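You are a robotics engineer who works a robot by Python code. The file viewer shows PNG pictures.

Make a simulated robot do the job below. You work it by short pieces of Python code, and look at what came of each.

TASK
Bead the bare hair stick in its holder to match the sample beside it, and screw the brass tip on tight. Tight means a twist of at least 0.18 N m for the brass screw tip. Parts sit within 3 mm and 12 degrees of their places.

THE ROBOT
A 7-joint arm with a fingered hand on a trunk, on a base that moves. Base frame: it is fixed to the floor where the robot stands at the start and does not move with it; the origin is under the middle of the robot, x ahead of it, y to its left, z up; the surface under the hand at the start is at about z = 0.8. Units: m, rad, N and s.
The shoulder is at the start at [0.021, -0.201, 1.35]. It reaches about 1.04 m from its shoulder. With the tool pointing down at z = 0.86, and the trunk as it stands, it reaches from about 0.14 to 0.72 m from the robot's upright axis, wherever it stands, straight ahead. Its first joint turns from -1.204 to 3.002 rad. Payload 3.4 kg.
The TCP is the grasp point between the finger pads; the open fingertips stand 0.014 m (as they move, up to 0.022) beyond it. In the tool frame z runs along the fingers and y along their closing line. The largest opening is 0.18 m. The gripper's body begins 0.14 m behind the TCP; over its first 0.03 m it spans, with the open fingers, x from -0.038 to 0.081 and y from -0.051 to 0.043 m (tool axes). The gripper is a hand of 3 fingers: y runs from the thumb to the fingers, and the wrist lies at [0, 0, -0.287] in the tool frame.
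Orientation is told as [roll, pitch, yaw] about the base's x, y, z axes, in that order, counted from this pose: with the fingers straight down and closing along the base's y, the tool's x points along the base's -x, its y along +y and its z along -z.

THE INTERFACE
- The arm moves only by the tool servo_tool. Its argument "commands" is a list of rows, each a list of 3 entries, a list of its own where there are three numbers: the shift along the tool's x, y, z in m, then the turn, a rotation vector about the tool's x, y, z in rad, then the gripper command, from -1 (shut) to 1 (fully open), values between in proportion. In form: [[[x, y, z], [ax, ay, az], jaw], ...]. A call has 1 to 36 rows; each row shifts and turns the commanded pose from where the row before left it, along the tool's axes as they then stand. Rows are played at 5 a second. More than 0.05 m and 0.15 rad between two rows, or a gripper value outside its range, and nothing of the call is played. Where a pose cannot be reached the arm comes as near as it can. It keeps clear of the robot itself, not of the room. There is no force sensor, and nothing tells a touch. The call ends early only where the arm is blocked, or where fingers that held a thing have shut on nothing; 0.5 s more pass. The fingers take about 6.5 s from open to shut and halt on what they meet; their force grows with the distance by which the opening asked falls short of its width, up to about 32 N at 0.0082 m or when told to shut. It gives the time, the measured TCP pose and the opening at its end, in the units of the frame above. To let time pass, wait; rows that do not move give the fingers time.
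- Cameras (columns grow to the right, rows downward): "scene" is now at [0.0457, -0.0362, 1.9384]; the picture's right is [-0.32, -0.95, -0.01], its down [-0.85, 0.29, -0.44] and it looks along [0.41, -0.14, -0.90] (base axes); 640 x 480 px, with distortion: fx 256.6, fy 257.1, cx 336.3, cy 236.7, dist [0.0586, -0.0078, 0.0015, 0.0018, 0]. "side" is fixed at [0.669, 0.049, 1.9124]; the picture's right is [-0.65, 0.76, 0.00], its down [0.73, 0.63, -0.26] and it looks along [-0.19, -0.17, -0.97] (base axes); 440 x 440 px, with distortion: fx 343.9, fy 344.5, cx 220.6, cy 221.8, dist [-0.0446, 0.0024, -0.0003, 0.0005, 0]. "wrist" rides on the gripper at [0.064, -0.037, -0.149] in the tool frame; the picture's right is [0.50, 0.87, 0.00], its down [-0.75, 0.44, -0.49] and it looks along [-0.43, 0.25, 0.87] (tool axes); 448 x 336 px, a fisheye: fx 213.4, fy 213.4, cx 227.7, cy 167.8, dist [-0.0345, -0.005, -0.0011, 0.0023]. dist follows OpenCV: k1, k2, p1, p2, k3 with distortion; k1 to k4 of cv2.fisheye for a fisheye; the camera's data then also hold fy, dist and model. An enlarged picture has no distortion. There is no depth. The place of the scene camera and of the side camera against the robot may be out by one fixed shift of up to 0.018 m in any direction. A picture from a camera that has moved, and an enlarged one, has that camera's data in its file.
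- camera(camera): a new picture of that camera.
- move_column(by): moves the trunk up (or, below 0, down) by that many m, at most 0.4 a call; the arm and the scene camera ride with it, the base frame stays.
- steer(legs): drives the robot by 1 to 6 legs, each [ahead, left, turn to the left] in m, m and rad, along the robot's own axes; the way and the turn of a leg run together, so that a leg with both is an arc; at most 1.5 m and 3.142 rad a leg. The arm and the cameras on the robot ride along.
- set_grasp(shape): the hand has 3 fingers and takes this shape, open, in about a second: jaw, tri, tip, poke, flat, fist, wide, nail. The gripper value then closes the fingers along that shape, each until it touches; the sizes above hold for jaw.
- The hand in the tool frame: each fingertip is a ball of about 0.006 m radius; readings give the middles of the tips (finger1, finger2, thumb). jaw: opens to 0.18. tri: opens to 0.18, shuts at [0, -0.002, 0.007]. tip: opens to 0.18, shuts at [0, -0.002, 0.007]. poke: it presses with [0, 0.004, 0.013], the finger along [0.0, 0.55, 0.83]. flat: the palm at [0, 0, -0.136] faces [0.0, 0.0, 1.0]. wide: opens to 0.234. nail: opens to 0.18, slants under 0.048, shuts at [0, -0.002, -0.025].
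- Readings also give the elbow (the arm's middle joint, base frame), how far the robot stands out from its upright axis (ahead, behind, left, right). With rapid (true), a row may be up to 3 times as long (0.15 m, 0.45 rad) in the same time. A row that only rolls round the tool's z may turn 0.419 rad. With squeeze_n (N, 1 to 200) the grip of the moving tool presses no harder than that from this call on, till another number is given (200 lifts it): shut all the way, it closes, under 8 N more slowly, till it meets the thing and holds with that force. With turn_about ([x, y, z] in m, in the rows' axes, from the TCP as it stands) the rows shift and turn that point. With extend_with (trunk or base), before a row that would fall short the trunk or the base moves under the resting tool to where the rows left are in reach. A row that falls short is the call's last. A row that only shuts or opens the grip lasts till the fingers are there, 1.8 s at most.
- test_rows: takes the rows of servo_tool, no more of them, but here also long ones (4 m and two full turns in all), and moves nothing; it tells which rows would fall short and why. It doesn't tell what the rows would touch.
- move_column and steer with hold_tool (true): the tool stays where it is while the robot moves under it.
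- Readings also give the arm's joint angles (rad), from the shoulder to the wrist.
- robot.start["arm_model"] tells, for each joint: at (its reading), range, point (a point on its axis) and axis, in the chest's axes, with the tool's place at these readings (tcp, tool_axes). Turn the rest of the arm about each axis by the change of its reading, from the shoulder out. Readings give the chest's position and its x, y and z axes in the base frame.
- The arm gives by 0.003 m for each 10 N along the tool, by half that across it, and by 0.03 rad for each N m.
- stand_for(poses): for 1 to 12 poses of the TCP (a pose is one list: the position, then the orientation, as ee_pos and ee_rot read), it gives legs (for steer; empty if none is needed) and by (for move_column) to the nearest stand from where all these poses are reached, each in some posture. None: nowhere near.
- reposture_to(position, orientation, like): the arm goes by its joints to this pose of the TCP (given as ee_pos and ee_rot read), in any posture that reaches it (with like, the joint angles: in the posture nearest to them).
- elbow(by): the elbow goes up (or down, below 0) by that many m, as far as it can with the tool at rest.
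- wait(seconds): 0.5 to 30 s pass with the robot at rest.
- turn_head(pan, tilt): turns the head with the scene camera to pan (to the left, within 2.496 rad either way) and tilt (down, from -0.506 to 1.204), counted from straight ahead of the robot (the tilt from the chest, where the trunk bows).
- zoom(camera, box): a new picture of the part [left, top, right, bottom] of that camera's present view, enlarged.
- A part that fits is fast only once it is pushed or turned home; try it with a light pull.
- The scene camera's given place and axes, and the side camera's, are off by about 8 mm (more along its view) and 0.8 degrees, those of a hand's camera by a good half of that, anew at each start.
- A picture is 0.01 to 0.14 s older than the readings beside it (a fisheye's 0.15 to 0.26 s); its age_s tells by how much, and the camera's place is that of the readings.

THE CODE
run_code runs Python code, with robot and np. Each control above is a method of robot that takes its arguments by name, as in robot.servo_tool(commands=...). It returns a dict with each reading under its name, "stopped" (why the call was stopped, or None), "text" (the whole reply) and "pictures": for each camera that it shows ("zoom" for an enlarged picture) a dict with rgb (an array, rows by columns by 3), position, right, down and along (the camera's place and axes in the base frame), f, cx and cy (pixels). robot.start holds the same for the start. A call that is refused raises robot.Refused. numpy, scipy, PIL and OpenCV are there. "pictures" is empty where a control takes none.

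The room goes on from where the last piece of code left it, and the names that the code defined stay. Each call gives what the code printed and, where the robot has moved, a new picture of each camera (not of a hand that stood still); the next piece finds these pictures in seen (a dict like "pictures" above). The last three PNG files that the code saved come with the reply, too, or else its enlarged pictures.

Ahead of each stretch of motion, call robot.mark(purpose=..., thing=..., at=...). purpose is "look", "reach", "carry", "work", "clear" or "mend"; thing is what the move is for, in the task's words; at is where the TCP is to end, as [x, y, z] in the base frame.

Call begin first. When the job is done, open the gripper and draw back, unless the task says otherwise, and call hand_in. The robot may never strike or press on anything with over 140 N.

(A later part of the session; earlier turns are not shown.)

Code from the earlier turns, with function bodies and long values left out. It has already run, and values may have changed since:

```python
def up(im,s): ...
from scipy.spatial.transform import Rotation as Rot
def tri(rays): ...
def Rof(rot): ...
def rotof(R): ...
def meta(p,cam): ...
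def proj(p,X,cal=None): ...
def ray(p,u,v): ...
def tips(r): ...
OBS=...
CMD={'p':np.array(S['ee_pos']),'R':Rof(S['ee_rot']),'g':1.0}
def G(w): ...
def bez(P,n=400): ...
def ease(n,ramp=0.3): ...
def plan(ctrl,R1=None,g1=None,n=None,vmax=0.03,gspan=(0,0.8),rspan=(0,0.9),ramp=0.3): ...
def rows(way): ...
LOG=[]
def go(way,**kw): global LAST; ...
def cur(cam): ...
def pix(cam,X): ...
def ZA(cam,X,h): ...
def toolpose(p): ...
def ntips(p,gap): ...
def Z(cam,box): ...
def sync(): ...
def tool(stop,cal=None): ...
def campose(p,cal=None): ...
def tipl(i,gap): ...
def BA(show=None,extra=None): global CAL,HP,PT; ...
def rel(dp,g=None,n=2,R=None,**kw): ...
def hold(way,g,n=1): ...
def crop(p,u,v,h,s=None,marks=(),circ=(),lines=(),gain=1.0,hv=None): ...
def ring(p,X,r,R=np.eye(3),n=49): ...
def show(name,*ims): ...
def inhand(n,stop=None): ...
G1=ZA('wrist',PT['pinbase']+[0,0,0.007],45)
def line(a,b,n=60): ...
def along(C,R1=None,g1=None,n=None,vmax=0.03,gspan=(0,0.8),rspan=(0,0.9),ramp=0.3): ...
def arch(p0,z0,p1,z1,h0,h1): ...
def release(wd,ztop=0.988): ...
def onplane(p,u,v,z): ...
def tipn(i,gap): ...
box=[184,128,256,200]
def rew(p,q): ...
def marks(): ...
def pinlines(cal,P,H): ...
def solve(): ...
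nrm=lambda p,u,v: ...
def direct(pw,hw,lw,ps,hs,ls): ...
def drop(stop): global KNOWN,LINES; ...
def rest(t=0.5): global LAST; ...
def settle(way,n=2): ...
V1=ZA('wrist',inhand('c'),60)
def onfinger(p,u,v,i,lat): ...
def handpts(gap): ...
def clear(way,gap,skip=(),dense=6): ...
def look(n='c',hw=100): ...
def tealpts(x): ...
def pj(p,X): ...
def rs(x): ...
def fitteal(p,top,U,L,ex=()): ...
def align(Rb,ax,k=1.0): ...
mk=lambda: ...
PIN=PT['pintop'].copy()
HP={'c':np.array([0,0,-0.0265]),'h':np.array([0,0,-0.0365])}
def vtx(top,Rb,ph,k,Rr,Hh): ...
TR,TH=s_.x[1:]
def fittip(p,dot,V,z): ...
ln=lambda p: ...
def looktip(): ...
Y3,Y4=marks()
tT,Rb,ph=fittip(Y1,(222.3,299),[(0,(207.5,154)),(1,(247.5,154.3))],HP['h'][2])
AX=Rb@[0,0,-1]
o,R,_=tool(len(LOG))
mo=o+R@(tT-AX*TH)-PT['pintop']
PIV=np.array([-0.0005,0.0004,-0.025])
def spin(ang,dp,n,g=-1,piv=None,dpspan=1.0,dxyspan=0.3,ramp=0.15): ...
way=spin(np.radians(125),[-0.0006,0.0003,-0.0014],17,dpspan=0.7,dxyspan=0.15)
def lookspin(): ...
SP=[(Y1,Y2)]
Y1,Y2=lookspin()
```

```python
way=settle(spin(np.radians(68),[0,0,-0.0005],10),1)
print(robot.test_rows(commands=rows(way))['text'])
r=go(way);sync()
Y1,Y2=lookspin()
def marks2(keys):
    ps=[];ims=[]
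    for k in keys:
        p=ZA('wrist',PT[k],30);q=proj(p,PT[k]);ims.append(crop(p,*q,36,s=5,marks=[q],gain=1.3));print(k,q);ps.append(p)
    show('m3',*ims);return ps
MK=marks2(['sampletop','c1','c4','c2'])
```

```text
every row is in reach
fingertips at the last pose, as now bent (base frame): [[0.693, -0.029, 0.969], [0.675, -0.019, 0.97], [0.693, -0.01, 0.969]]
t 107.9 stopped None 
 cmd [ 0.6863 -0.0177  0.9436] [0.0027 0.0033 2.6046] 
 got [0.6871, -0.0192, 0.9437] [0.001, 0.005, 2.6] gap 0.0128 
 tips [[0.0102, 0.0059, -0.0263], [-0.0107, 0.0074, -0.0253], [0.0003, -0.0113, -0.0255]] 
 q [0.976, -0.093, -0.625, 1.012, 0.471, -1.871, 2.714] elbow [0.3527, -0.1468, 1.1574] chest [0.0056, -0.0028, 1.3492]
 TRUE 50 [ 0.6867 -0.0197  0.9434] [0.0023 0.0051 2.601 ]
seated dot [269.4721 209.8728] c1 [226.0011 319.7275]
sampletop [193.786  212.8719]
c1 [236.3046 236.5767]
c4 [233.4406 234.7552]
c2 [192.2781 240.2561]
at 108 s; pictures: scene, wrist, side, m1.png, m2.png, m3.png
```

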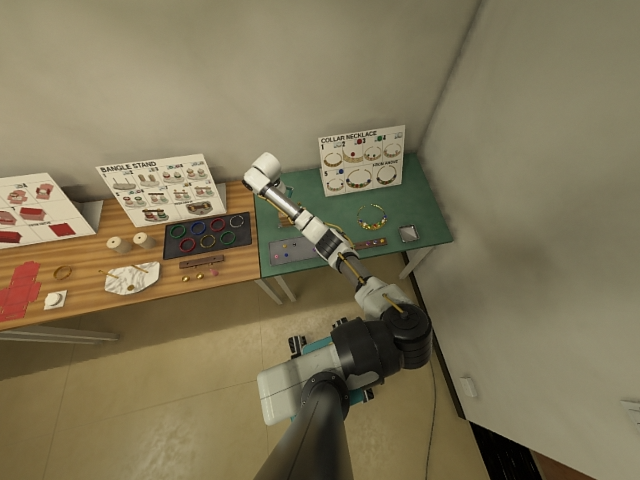

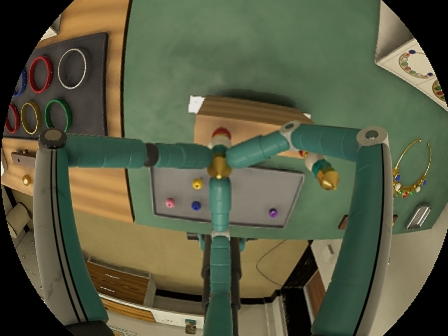

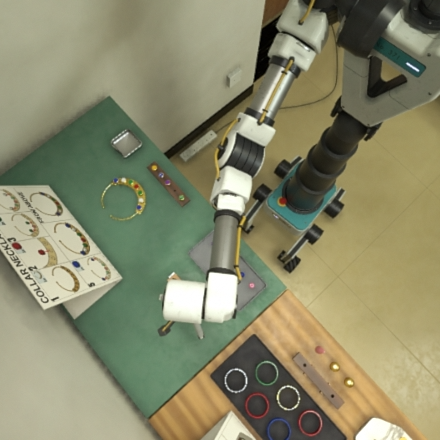

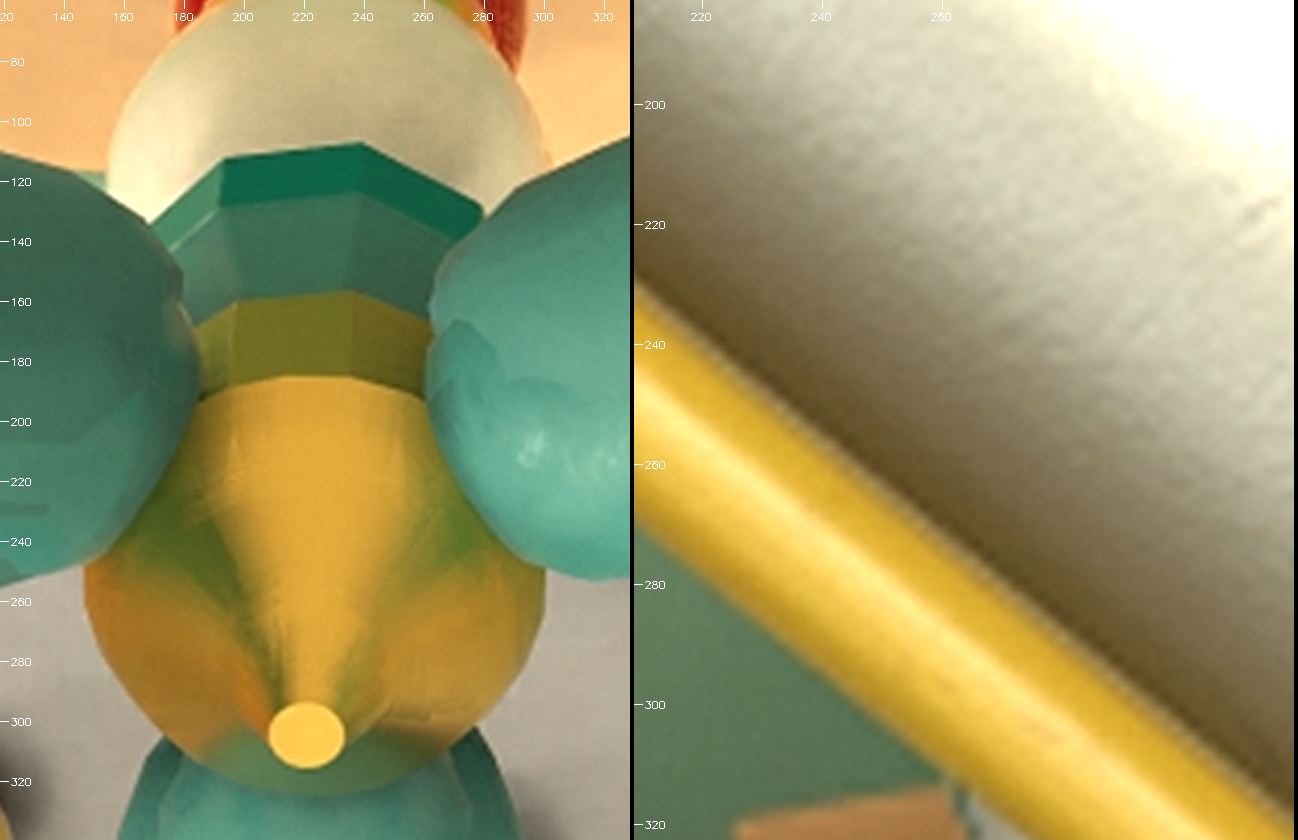

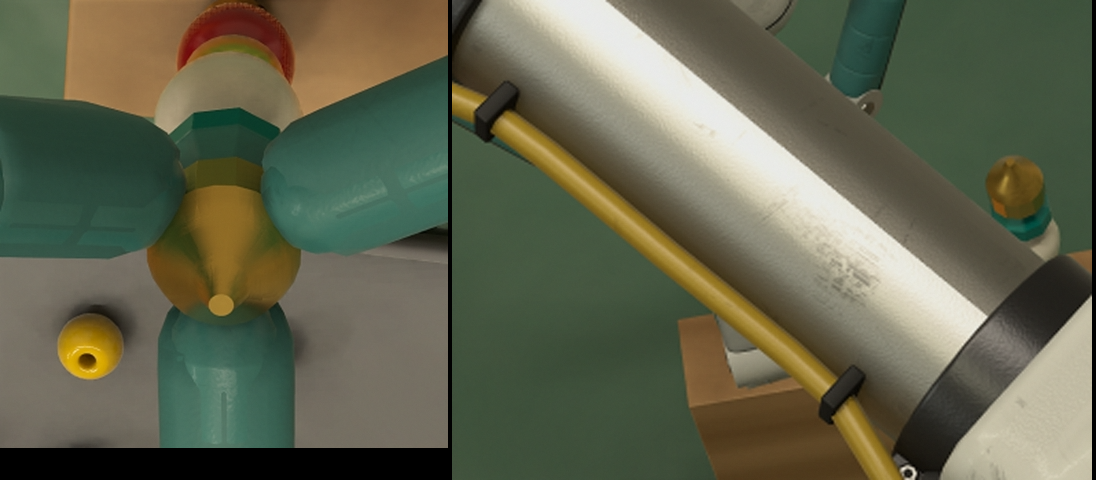

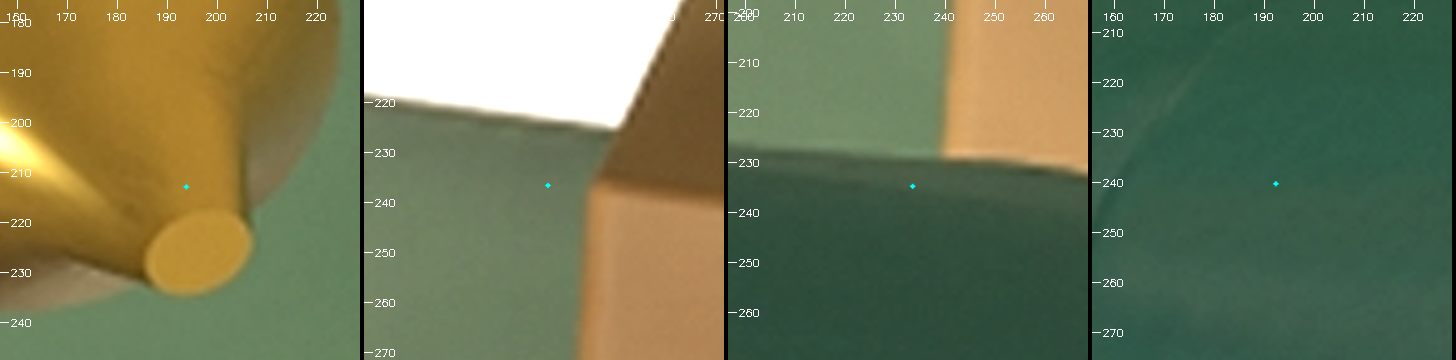

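```python
HOBS={};HP={}
OBS['sampletop']+=[(MK[0],196,226,1.5)];OBS['c1']+=[(MK[1],244,235.5,1.5)];OBS['yellowh']+=[(Y1,87,362,2)]
solve()
def dotz(p,u,v):
    x,e_=tri([ray(p,u,v),(PT['pintop'],np.array([0,0,1.]))]);return round((x[2]-PT['sampletop'][2])*1000,2),round(e_[0]*2000,2)
print('dot over sample (mm), miss',dotz(Y1,221,304.5))
o,R,_=tool(len(LOG));print('tool',o,rotof(R),'pin in tool',R.T@(PT['pintop']-o))
print([(o_[0]['stop'],(proj(o_[0],PT['sampletop'])-o_[1:3]).round(1).tolist()) for o_ in OBS['sampletop']],PT['sampletop'])
```

```text
cost 126.67516761432368 698
wrist [ 0.0051  0.0048  0.0071 -0.0006 -0.0004  0.0004]
('t', 50) [ 0.0004  0.0004 -0.0004  0.001   0.0011  0.0067]
pintop [ 0.6859 -0.0187  0.9661] [(-1.2, -0.7), (0.1, 0.2), (0.1, 0.1), (-0.3, 0.2), (0.5, -0.8), (-0.6, 0.4)]
lines [-0.1  0.  -0.8 -0.5  0.5 -0.  -0.8 -0.5 -0.1  0.6  0.2  0.5 -0.1 -0.2  0.3  0.7 -0.1 -0.3  0.4  0.6 -0.5 -0.1 -0.1]
dot over sample (mm), miss (np.float64(0.77), 0.4)
tool [ 0.687  -0.0193  0.943 ] [0.0019 0.0036 2.6077] pin in tool [-0.0012  0.0002 -0.0231]
[(0, [2.1, 1.1]), (0, [-0.1, -0.1]), (0, [0.0, 1.7]), (18, [3.2, 0.3]), (21, [1.4, 0.6]), (27, [-1.1, -0.2]), (37, [-1.2, -0.0]), (38, [-1.2, 0.5]), (45, [0.2, -0.1]), (46, [-0.4, 0.6]), (47, [0.1, 0.2]), (50, [0.9, -2.9])] [ 0.6749 -0.0983  0.9796]
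at 108 s; pictures: none, as the robot has not moved
```

```python
r=go(settle(rel([0,0,0.002],n=2)));sync()
Ya=Y1;Y1,Y2=lookspin()
show('m1',crop(Ya,224,170,105,hv=170,s=3,gain=1.6),crop(Y1,224,170,105,hv=170,s=3,gain=1.6))
MK=marks2(['sampletop','c1'])
```

```text
t 108.8 stopped None 
 cmd [ 0.6867 -0.0197  0.9454] [0.0023 0.0051 2.601 ] 
 got [0.6866, -0.0193, 0.9439] [0.001, 0.003, 2.601] gap 0.0128 
 tips [[0.0102, 0.0059, -0.0263], [-0.0107, 0.0074, -0.0253], [0.0003, -0.0113, -0.0255]] 
 q [0.974, -0.091, -0.623, 1.019, 0.469, -1.874, 2.714] elbow [0.3486, -0.1485, 1.1562] chest [0.0062, -0.0027, 1.3492]
 TRUE 51 [ 0.6862 -0.0197  0.9435] [0.0023 0.0046 2.602 ]
seated dot [269.9348 210.6574] c1 [226.4605 320.4406]
sampletop [194.4615 211.4098]
c1 [236.9727 240.0088]
at 109 s; pictures: scene, wrist, side, m2.png, m1.png, m3.png
```

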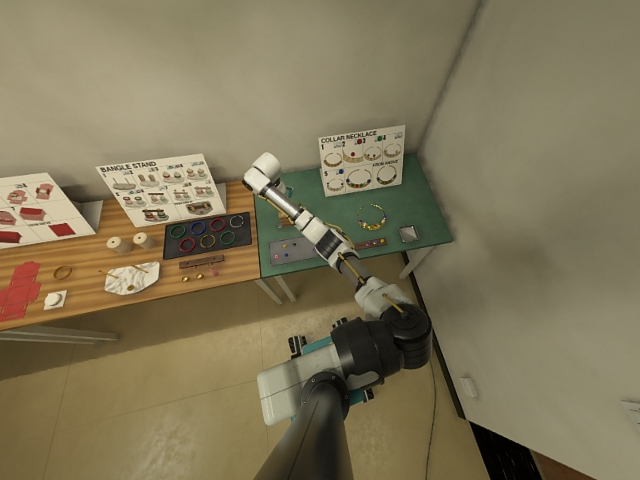

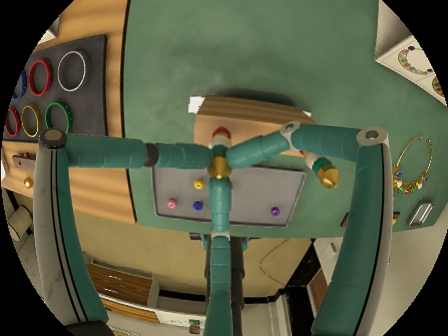

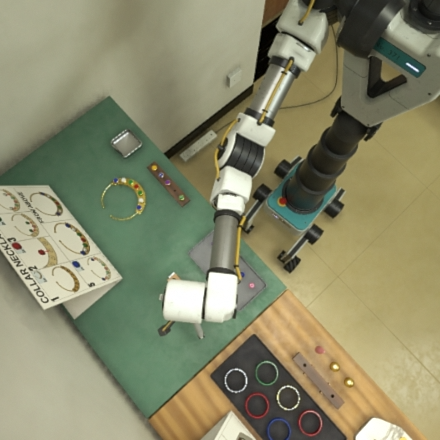

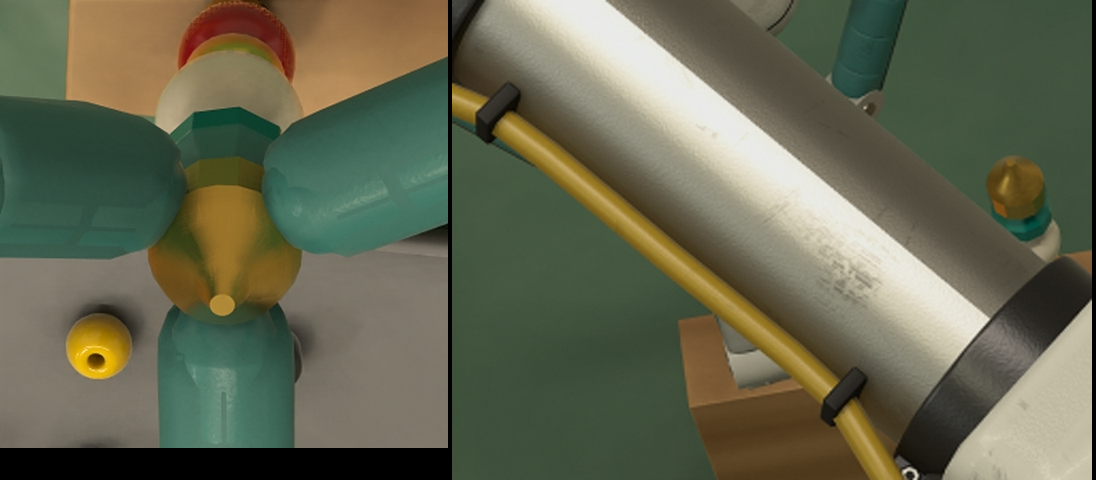

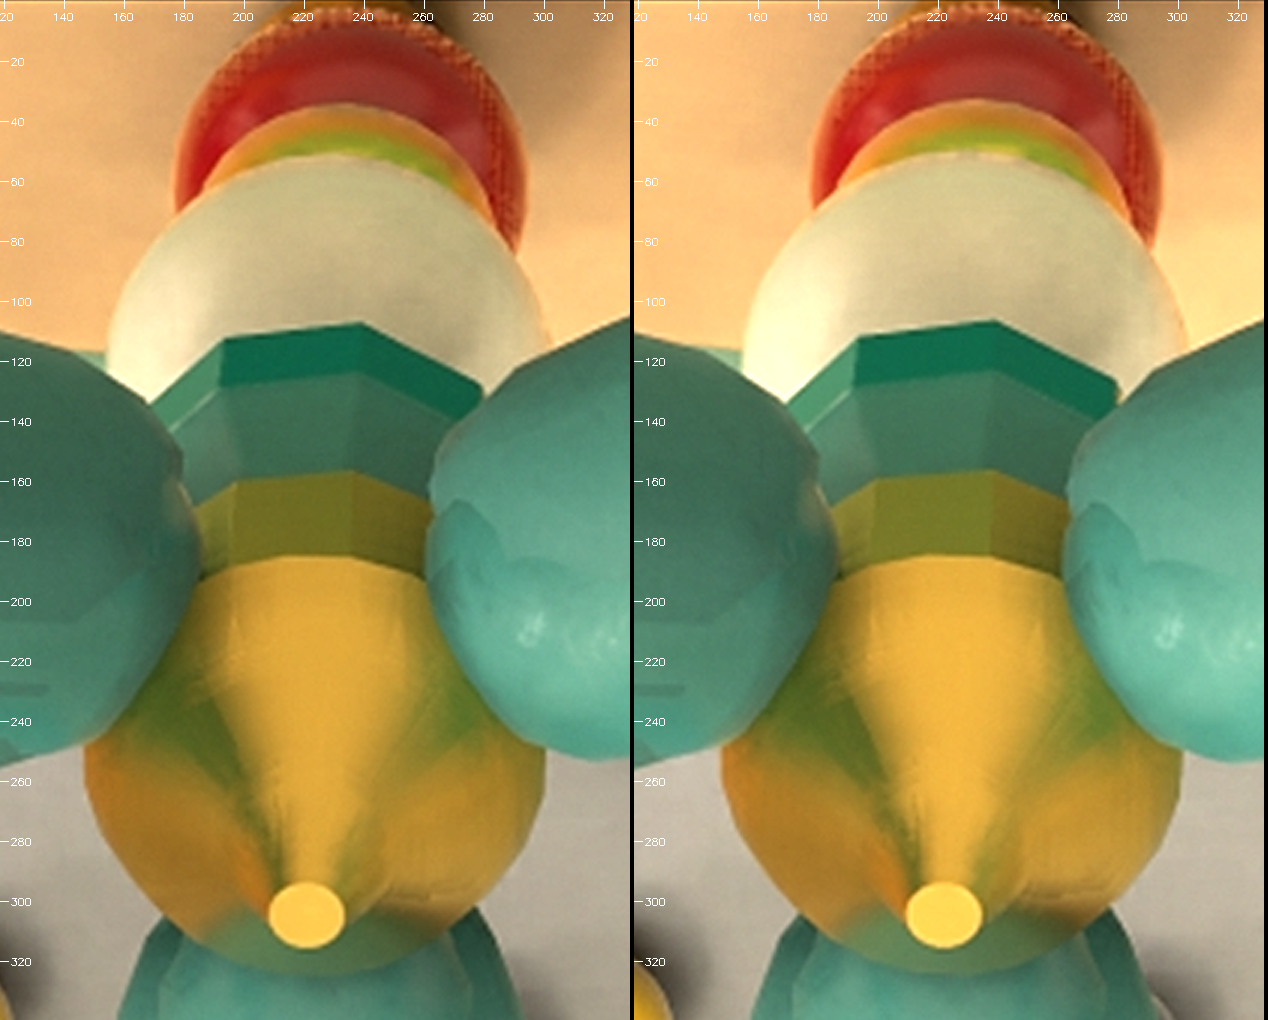

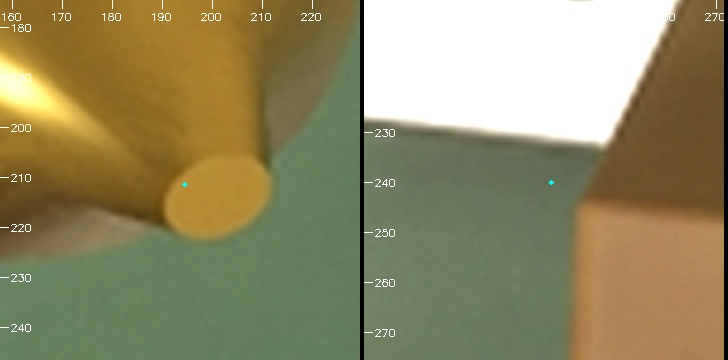

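```python
drop(50)
OBS['sampletop']+=[(MK[0],201,213.7,1.5)];OBS['c1']+=[(MK[1],241.5,243.3,1.5)];OBS['yellowh']+=[(Y1,95.5,361,2)]
solve();print('dot over sample (mm), miss',dotz(Y1,222.3,304.3))
o,R,_=tool(len(LOG));print('tool',o,rotof(R),'pin in tool',R.T@(PT['pintop']-o))
dxy=PT['pintop'][:2]-(o+R@[0,0,-.025])[:2];print(dxy)
p1=CMD['p']+[dxy[0]*.7,dxy[1]*.7,-0.0025];g=G(0.024)
way=[(CMD['p']-[0,0,.001],CMD['R'],-1),(CMD['p']-[0,0,.001],CMD['R'],g),(p1,CMD['R']@Rot.from_rotvec([0,0,-.08]).as_matrix(),g)]
ang=np.radians(305)
way+=[(p1,CMD['R']@Rot.from_rotvec([0,0,-.08-(ang-.08)*s]).as_matrix(),g) for s in ease(17,0.2)]
print(max(np.linalg.norm(x[1]) for x in rows(way)))
if clear(way,0.024,skip=('pin',))>0.004:
    rr=rows(way)
    r=go(settle(way,3));sync();Y1,Y2=lookspin();MK=marks2(['sampletop','c1'])
```

```text
cost 118.58912665607673 698
wrist [ 0.0051  0.0047  0.0072 -0.001  -0.0004  0.0011]
('t', 51) [ 0.0003  0.0007 -0.0003  0.0006 -0.0001 -0.0007]
pintop [ 0.6859 -0.0186  0.966 ] [(-1.4, -0.8), (0.2, 0.3), (0.2, 0.1), (-0.3, 0.2), (0.5, -0.9), (-0.5, 0.3)]
lines [-0.1  0.  -0.8 -0.5  0.5 -0.  -0.7 -0.5 -0.1  0.6  0.2  0.5 -0.1 -0.2  0.3  0.7 -0.2 -0.4  0.5  0.6 -0.6 -0.1 -0.1]
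dot over sample (mm), miss (np.float64(1.95), 0.34)
tool [ 0.6865 -0.019   0.9432] [0.0017 0.0044 2.6013] pin in tool [-0.0006  0.0001 -0.0228]
[-0.0005  0.0003]
0.3599854816262738
clearance mm {'holder': 54.4, 'pin': 8.2, 'sample': 5.5, 'black': 167.3, 'blue': 187.3, 'yellow': 165.5, 'pink': 192.7, 'purple': 206.1}
t 114.5 stopped None 
 cmd [ 0.6858 -0.0195  0.941 ] [-0.0025  0.0045  1.6421] 
 got [0.686, -0.0192, 0.9427] [0.001, 0.001, 1.641] gap 0.0226 
 tips [[0.0154, 0.01, -0.0241], [-0.0161, 0.0088, -0.0241], [-0.0004, -0.0182, -0.0237]] 
 q [1.274, 0.183, -1.368, 1.133, 1.239, -1.576, -2.293] elbow [0.3876, -0.2391, 1.2441] chest [0.0061, -0.0033, 1.3487]
 TRUE 52 [ 0.6841 -0.0183  0.9419] [0.0035 0.0001 1.6422]
seated dot [267.9977 211.5823] c1 [224.7194 321.3314]
sampletop [188.3778 262.7107]
c1 [236.144  233.8196]
at 115 s; pictures: scene, wrist, side, m1.png, m2.png, m3.png
```

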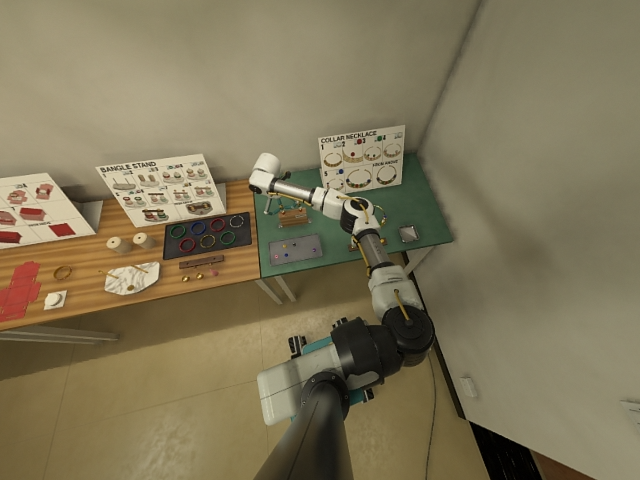

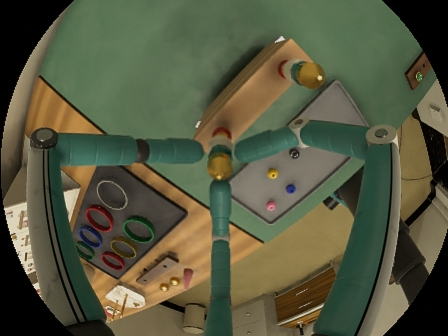

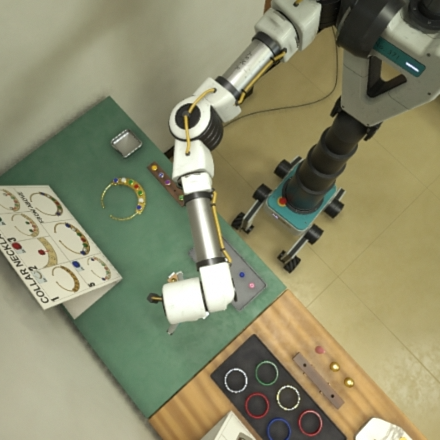

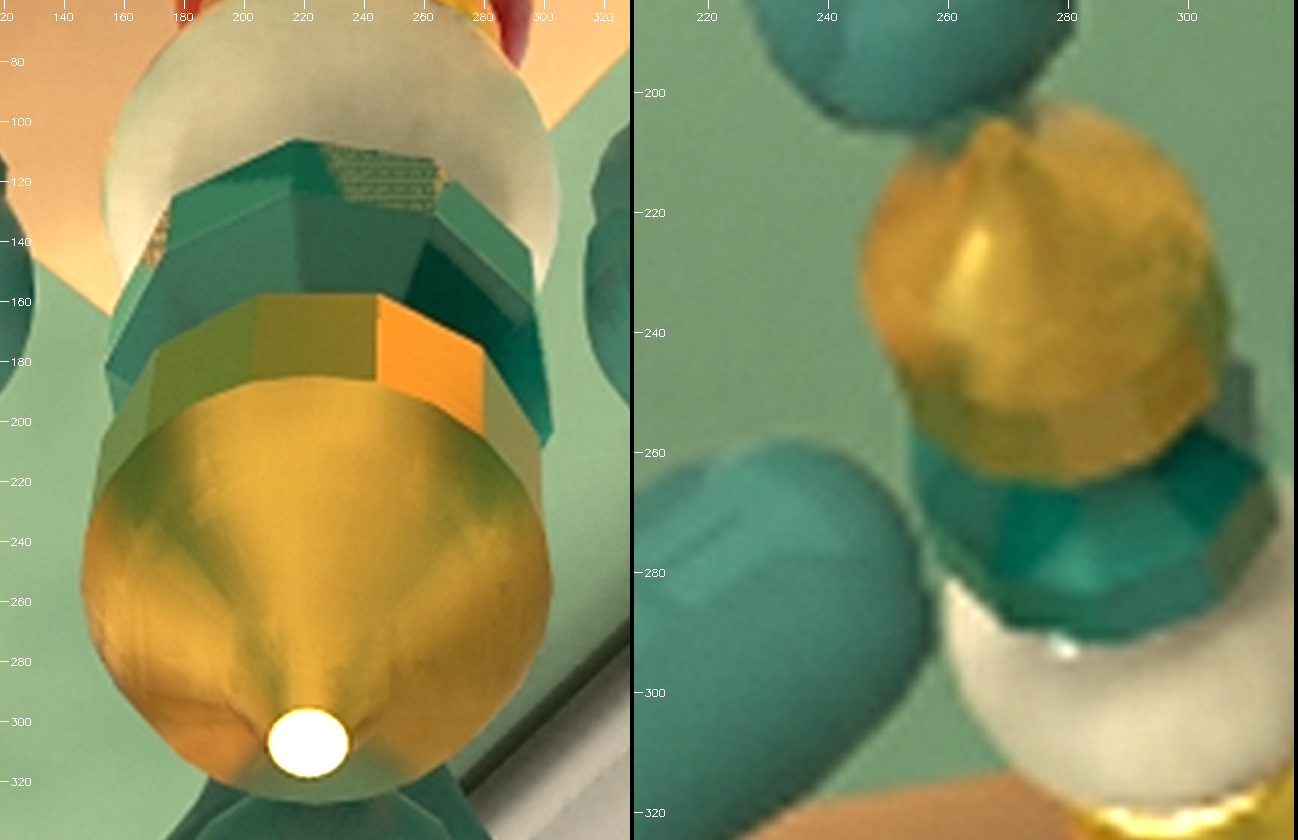

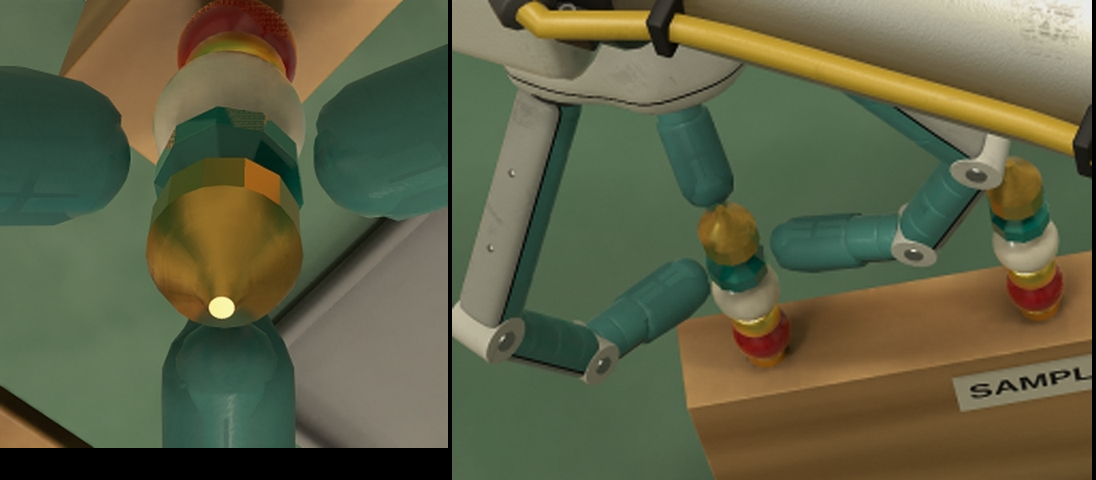

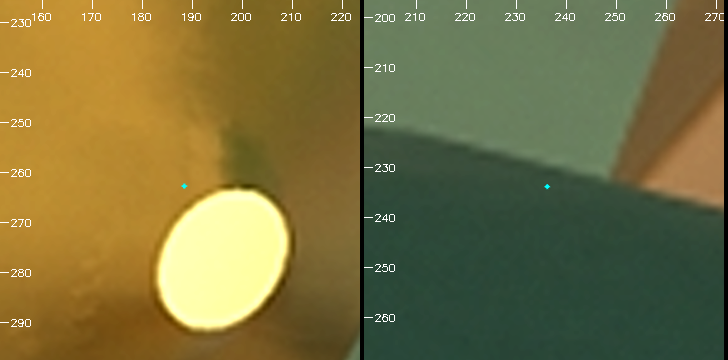

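```python
OBS['sampletop']+=[(MK[0],196,277.3,1.5)]
PIV=np.array([-0.0003,0.0002,-0.025])
r=go([(CMD['p'],CMD['R'],-1)]*2,squeeze_n=18)
sync();Yg=Z('wrist',box)
r=go(settle(spin(np.radians(240),[0,0,-0.0008],32,ramp=0.1),2));sync()
Y1,Y2=lookspin()
show('m3',crop(Yg,224,200,105,hv=140,s=3,gain=1.6),crop(Y1,224,200,105,hv=140,s=3,gain=1.6))
```

```text
t 115.7 stopped None 
 cmd [ 0.6841 -0.0183  0.9419] [0.0035 0.0001 1.6422] 
 got [0.686, -0.0185, 0.9415] [0.001, 0.003, 1.641] gap 0.0123 
 tips [[0.0101, 0.0073, -0.0263], [-0.0095, 0.0061, -0.0263], [-0.0008, -0.0114, -0.0276]] 
 q [1.274, 0.183, -1.368, 1.133, 1.239, -1.574, -2.292] elbow [0.393, -0.2401, 1.2407] chest [0.0062, -0.0033, 1.3487]
 TRUE 53 [ 0.6863 -0.0181  0.9428] [ 0.0033 -0.0008  1.6413]
t 122.6 stopped None 
 cmd [ 0.6862 -0.0175  0.942 ] [-0.0024 -0.0025 -2.5475] 
 got [0.6877, -0.0185, 0.9436] [0.0, 0.004, -2.543] gap 0.0122 
 tips [[0.0099, 0.0047, -0.0259], [-0.0095, 0.0061, -0.0263], [-0.0004, -0.0109, -0.0258]] 
 q [1.026, 0.012, -0.829, 1.066, 0.709, -1.819, 1.691] elbow [0.3638, -0.1806, 1.1689] chest [0.0054, -0.0042, 1.3497]
 TRUE 54 [ 0.6856 -0.0172  0.9421] [-0.0013  0.0024 -2.5431]
seated dot [268.1686 211.0354] c1 [224.8965 320.8584]
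at 123 s; pictures: scene, wrist, side, m1.png, m2.png, m3.png
```

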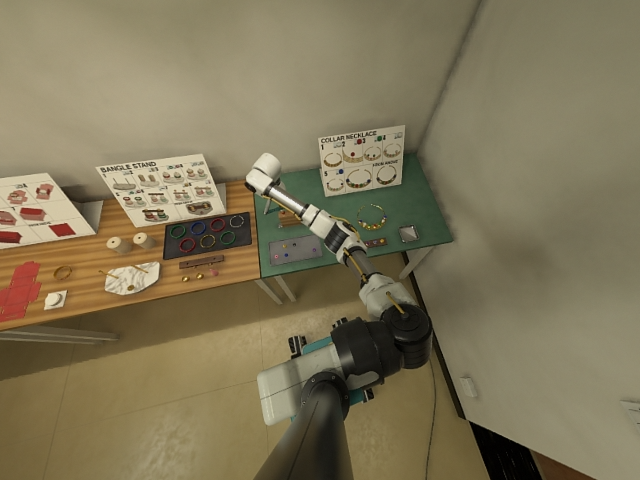

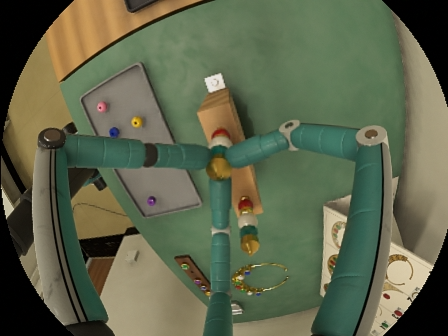

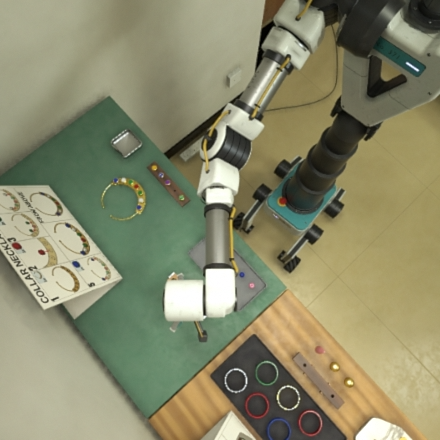

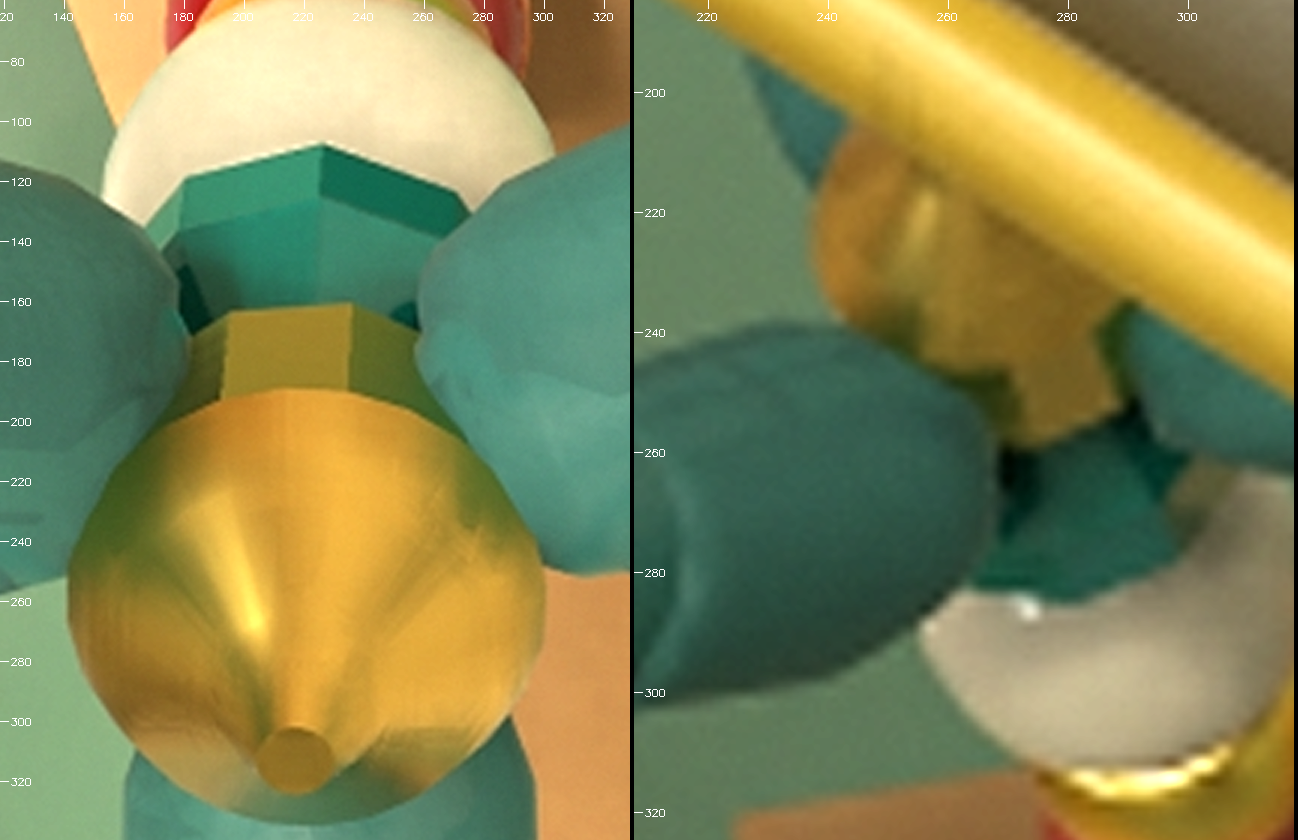

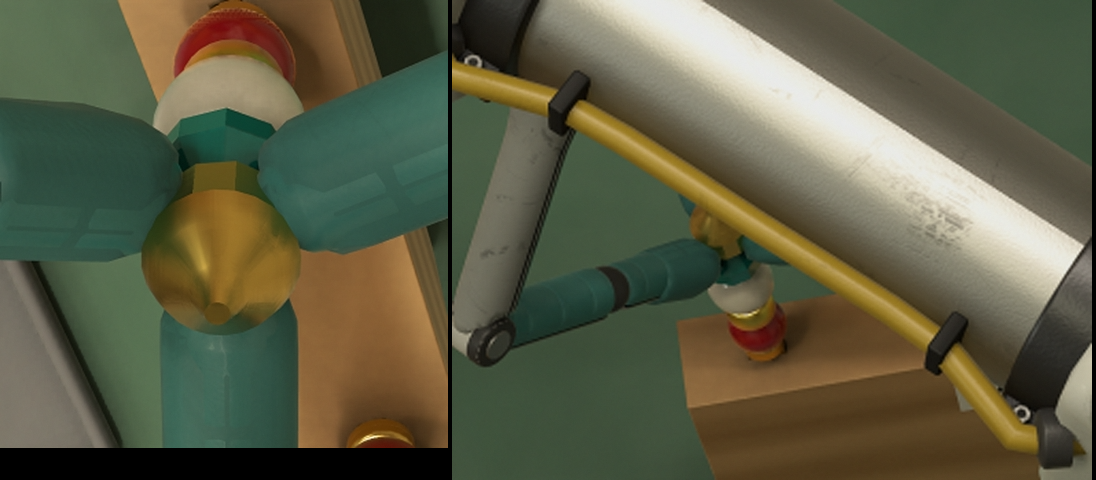

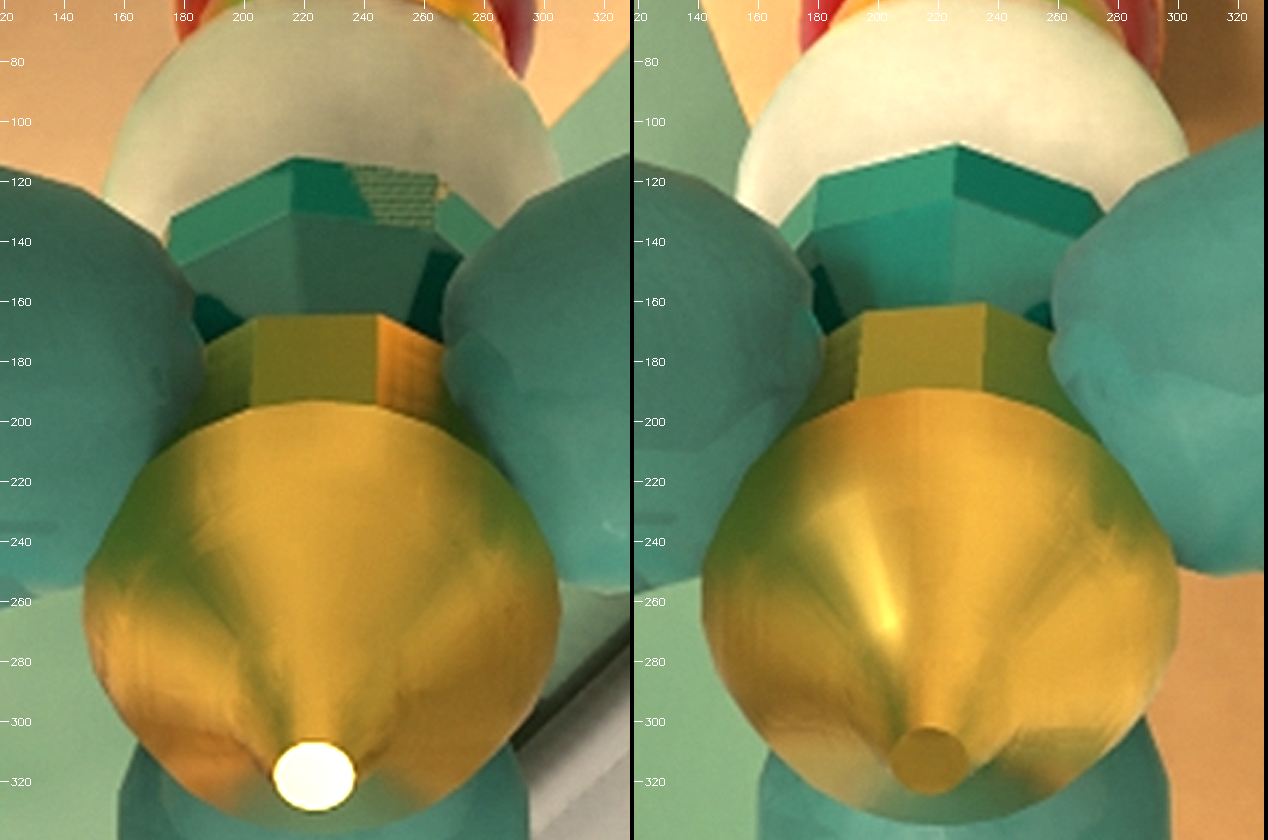

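```python
Zb=ZA('wrist',PT['pinbase'],30)
a0,b0=SP[-2]
show('m1',crop(b0,*proj(b0,PT['pinbase'])-[10,30],60,hv=70,s=5,gain=1.3,marks=[proj(b0,PT['pinbase'])]),crop(Y2,*proj(Y2,PT['pinbase'])-[10,30],60,hv=70,s=5,gain=1.3,marks=[proj(Y2,PT['pinbase'])]));show('m2',crop(Zb,224,224,140,s=2,gain=1.3))
```

```text
at 123 s; pictures: m1.png, m2.png
```

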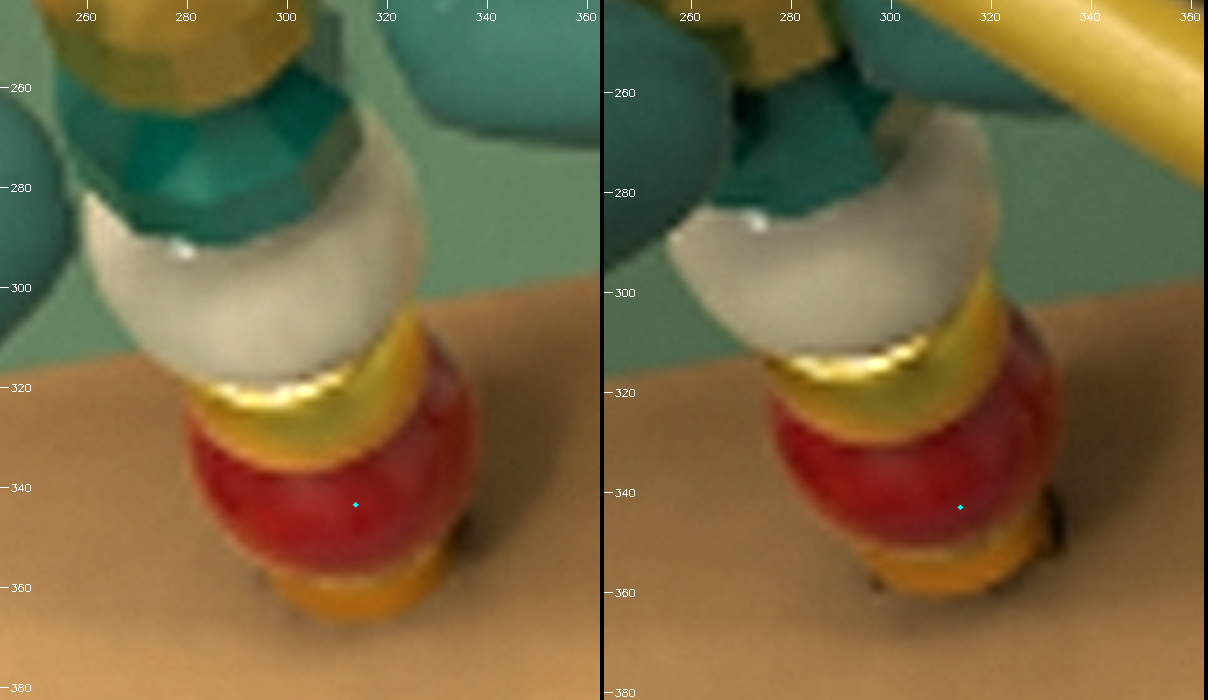

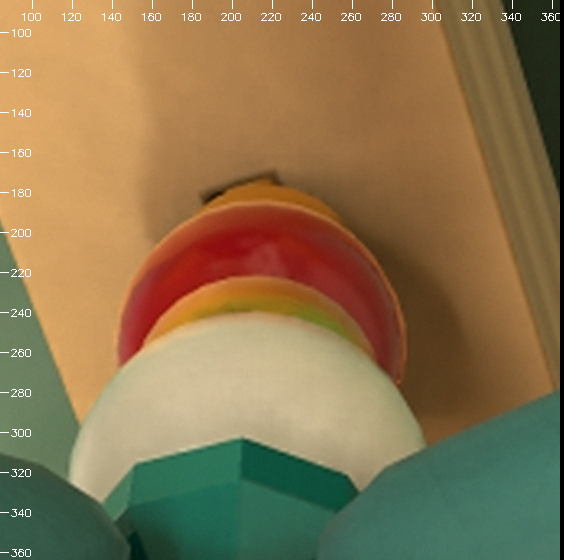

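```python
MK=marks2(['sampletop','c1','c4','yellowh'])
```

```text
sampletop [207.9122 200.8183]
c1 [223.7612 238.8873]
c4 [239.7307 241.9512]
yellowh [248.2068 243.8614]
at 123 s; pictures: m3.png
```

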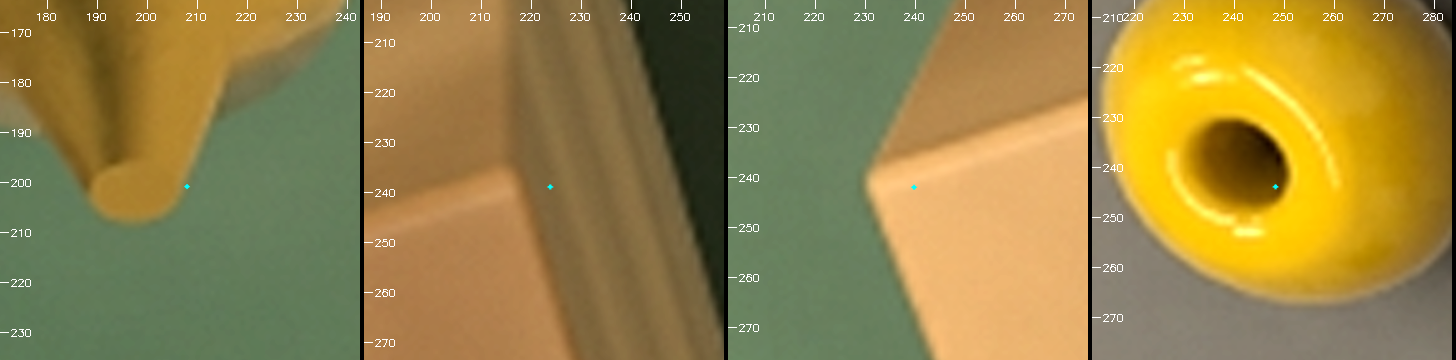

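```python
OBS['sampletop']+=[(MK[0],197.5,201.5,1.5)];OBS['c1']+=[(MK[1],217,233.5,1.5),(Y2,224,321)];OBS['c4']+=[(MK[2],229,239,1.5)];OBS['yellowh']+=[(MK[3],240.5,239.5,1.5)]
solve()
o,R,_=tool(len(LOG));print('tool',o,rotof(R))
# tip pose from the wrist view plus its left outline and a bottom corner in the scene view
for z_ in (-.039,-.040,-.041):
    tT,Rb,ph=fittip(Y1,(217,313),[(0,(195,163)),(1,(236,160.5))],z_)
    ringp=np.array([pj(Y2,vtx(tT,Rb,ph,k/4,TR+.0002,TH-.008)) for k in range(48)]);low=np.array([pj(Y2,vtx(tT,Rb,ph,k,TR,TH)) for k in range(12)])
    print(z_,'top-pin',(o+R@tT-np.r_[PT['pintop'][:2],PT['sampletop'][2]])*1000,'axis',R@Rb@[0,0,-1],'left',ringp[:,0].min(),'low',low[low[:,1].argmax()])
```

```text
cost 122.99454796303932 725
wrist [ 0.0051  0.0047  0.0073 -0.0012 -0.0003  0.0005]
('t', 54) [ 0.0006 -0.001  -0.0005 -0.0005  0.0003  0.0018]
('s', 54) [-0.     -0.0002 -0.    ]
pintop [ 0.6858 -0.0185  0.966 ] [(-1.4, -0.8), (0.1, 0.3), (0.1, 0.1), (-0.3, 0.2), (0.5, -0.8), (-0.5, 0.4)]
lines [-0.   0.  -0.8 -0.5  0.5 -0.  -0.8 -0.5 -0.1  0.6  0.2  0.5 -0.1 -0.2  0.3  0.7 -0.2 -0.4  0.5  0.6 -0.6 -0.1 -0.1]
tool [ 0.6862 -0.0181  0.9416] [-0.001   0.0019 -2.5413]
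fit [-0.0011  0.0002  0.0136  0.0049 -0.845 ] 0.48 axis [-0.0049  0.0136 -0.9999]
-0.039 top-pin [-0.3972 -0.482   1.1047] axis [ 0.0026 -0.0159  0.9999] left 244.29908714456235 low [282.934 267.652]
fit [-0.0005 -0.0001  0.008  -0.0051 -0.8454] 0.29 axis [ 0.0051  0.008  -1.    ]
-0.04 top-pin [-0.0778  0.067   2.1061] axis [ 0.0078 -0.0057  1.    ] left 241.8296407191575 low [280.7566 265.4088]
fit [ 0.0001 -0.0003  0.0025 -0.015  -0.8457] 0.15 axis [ 0.015   0.0025 -0.9999]
-0.041 top-pin [0.2415 0.6159 3.1074] axis [0.0128 0.0045 0.9999] left 239.35379941145106 low [278.5633 263.1575]
at 123 s; pictures: none, as the robot has not moved
```

```python
way=settle(spin(np.radians(66),[-0.0005,-0.0011,-0.0031],10,dxyspan=0.5,dpspan=0.8),3)
if clear(way,0.013,skip=('pin',))>0.004:
    r=go(way);sync();Y1,Y2=lookspin();MK=marks2(['sampletop','c1','yellowh'])
    Zb=ZA('wrist',PT['pinbase'],30);show('m2',Y1['rgb'],Zb['rgb'])
```

```text
clearance mm {'holder': 52.3, 'pin': 2.5, 'sample': 18.7, 'black': 167.4, 'blue': 189.9, 'yellow': 167.1, 'pink': 199.3, 'purple': 208.6}
t 125.3 stopped None 
 cmd [ 0.6853 -0.0186  0.939 ] [-0.0027 -0.0002  2.5882] 
 got [0.686, -0.0189, 0.9407] [-0.004, 0.005, 2.587] gap 0.0122 
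 tips [[0.011, 0.006, -0.0263], [-0.0095, 0.0061, -0.0263], [-0.0004, -0.0109, -0.0258]] 
 q [0.962, -0.094, -0.613, 1.021, 0.457, -1.866, 2.721] elbow [0.3516, -0.1498, 1.1511] chest [0.0066, -0.0035, 1.3487]
 TRUE 55 [ 0.6867 -0.018   0.9387] [-0.0045  0.0031  2.5873]
seated dot [270.0066 210.5438] c1 [226.4517 320.2445]
sampletop [193.7991 210.9663]
c1 [237.1313 241.7031]
yellowh [234.803 220.332]
at 125 s; pictures: scene, wrist, side, m1.png, m3.png, m2.png
```

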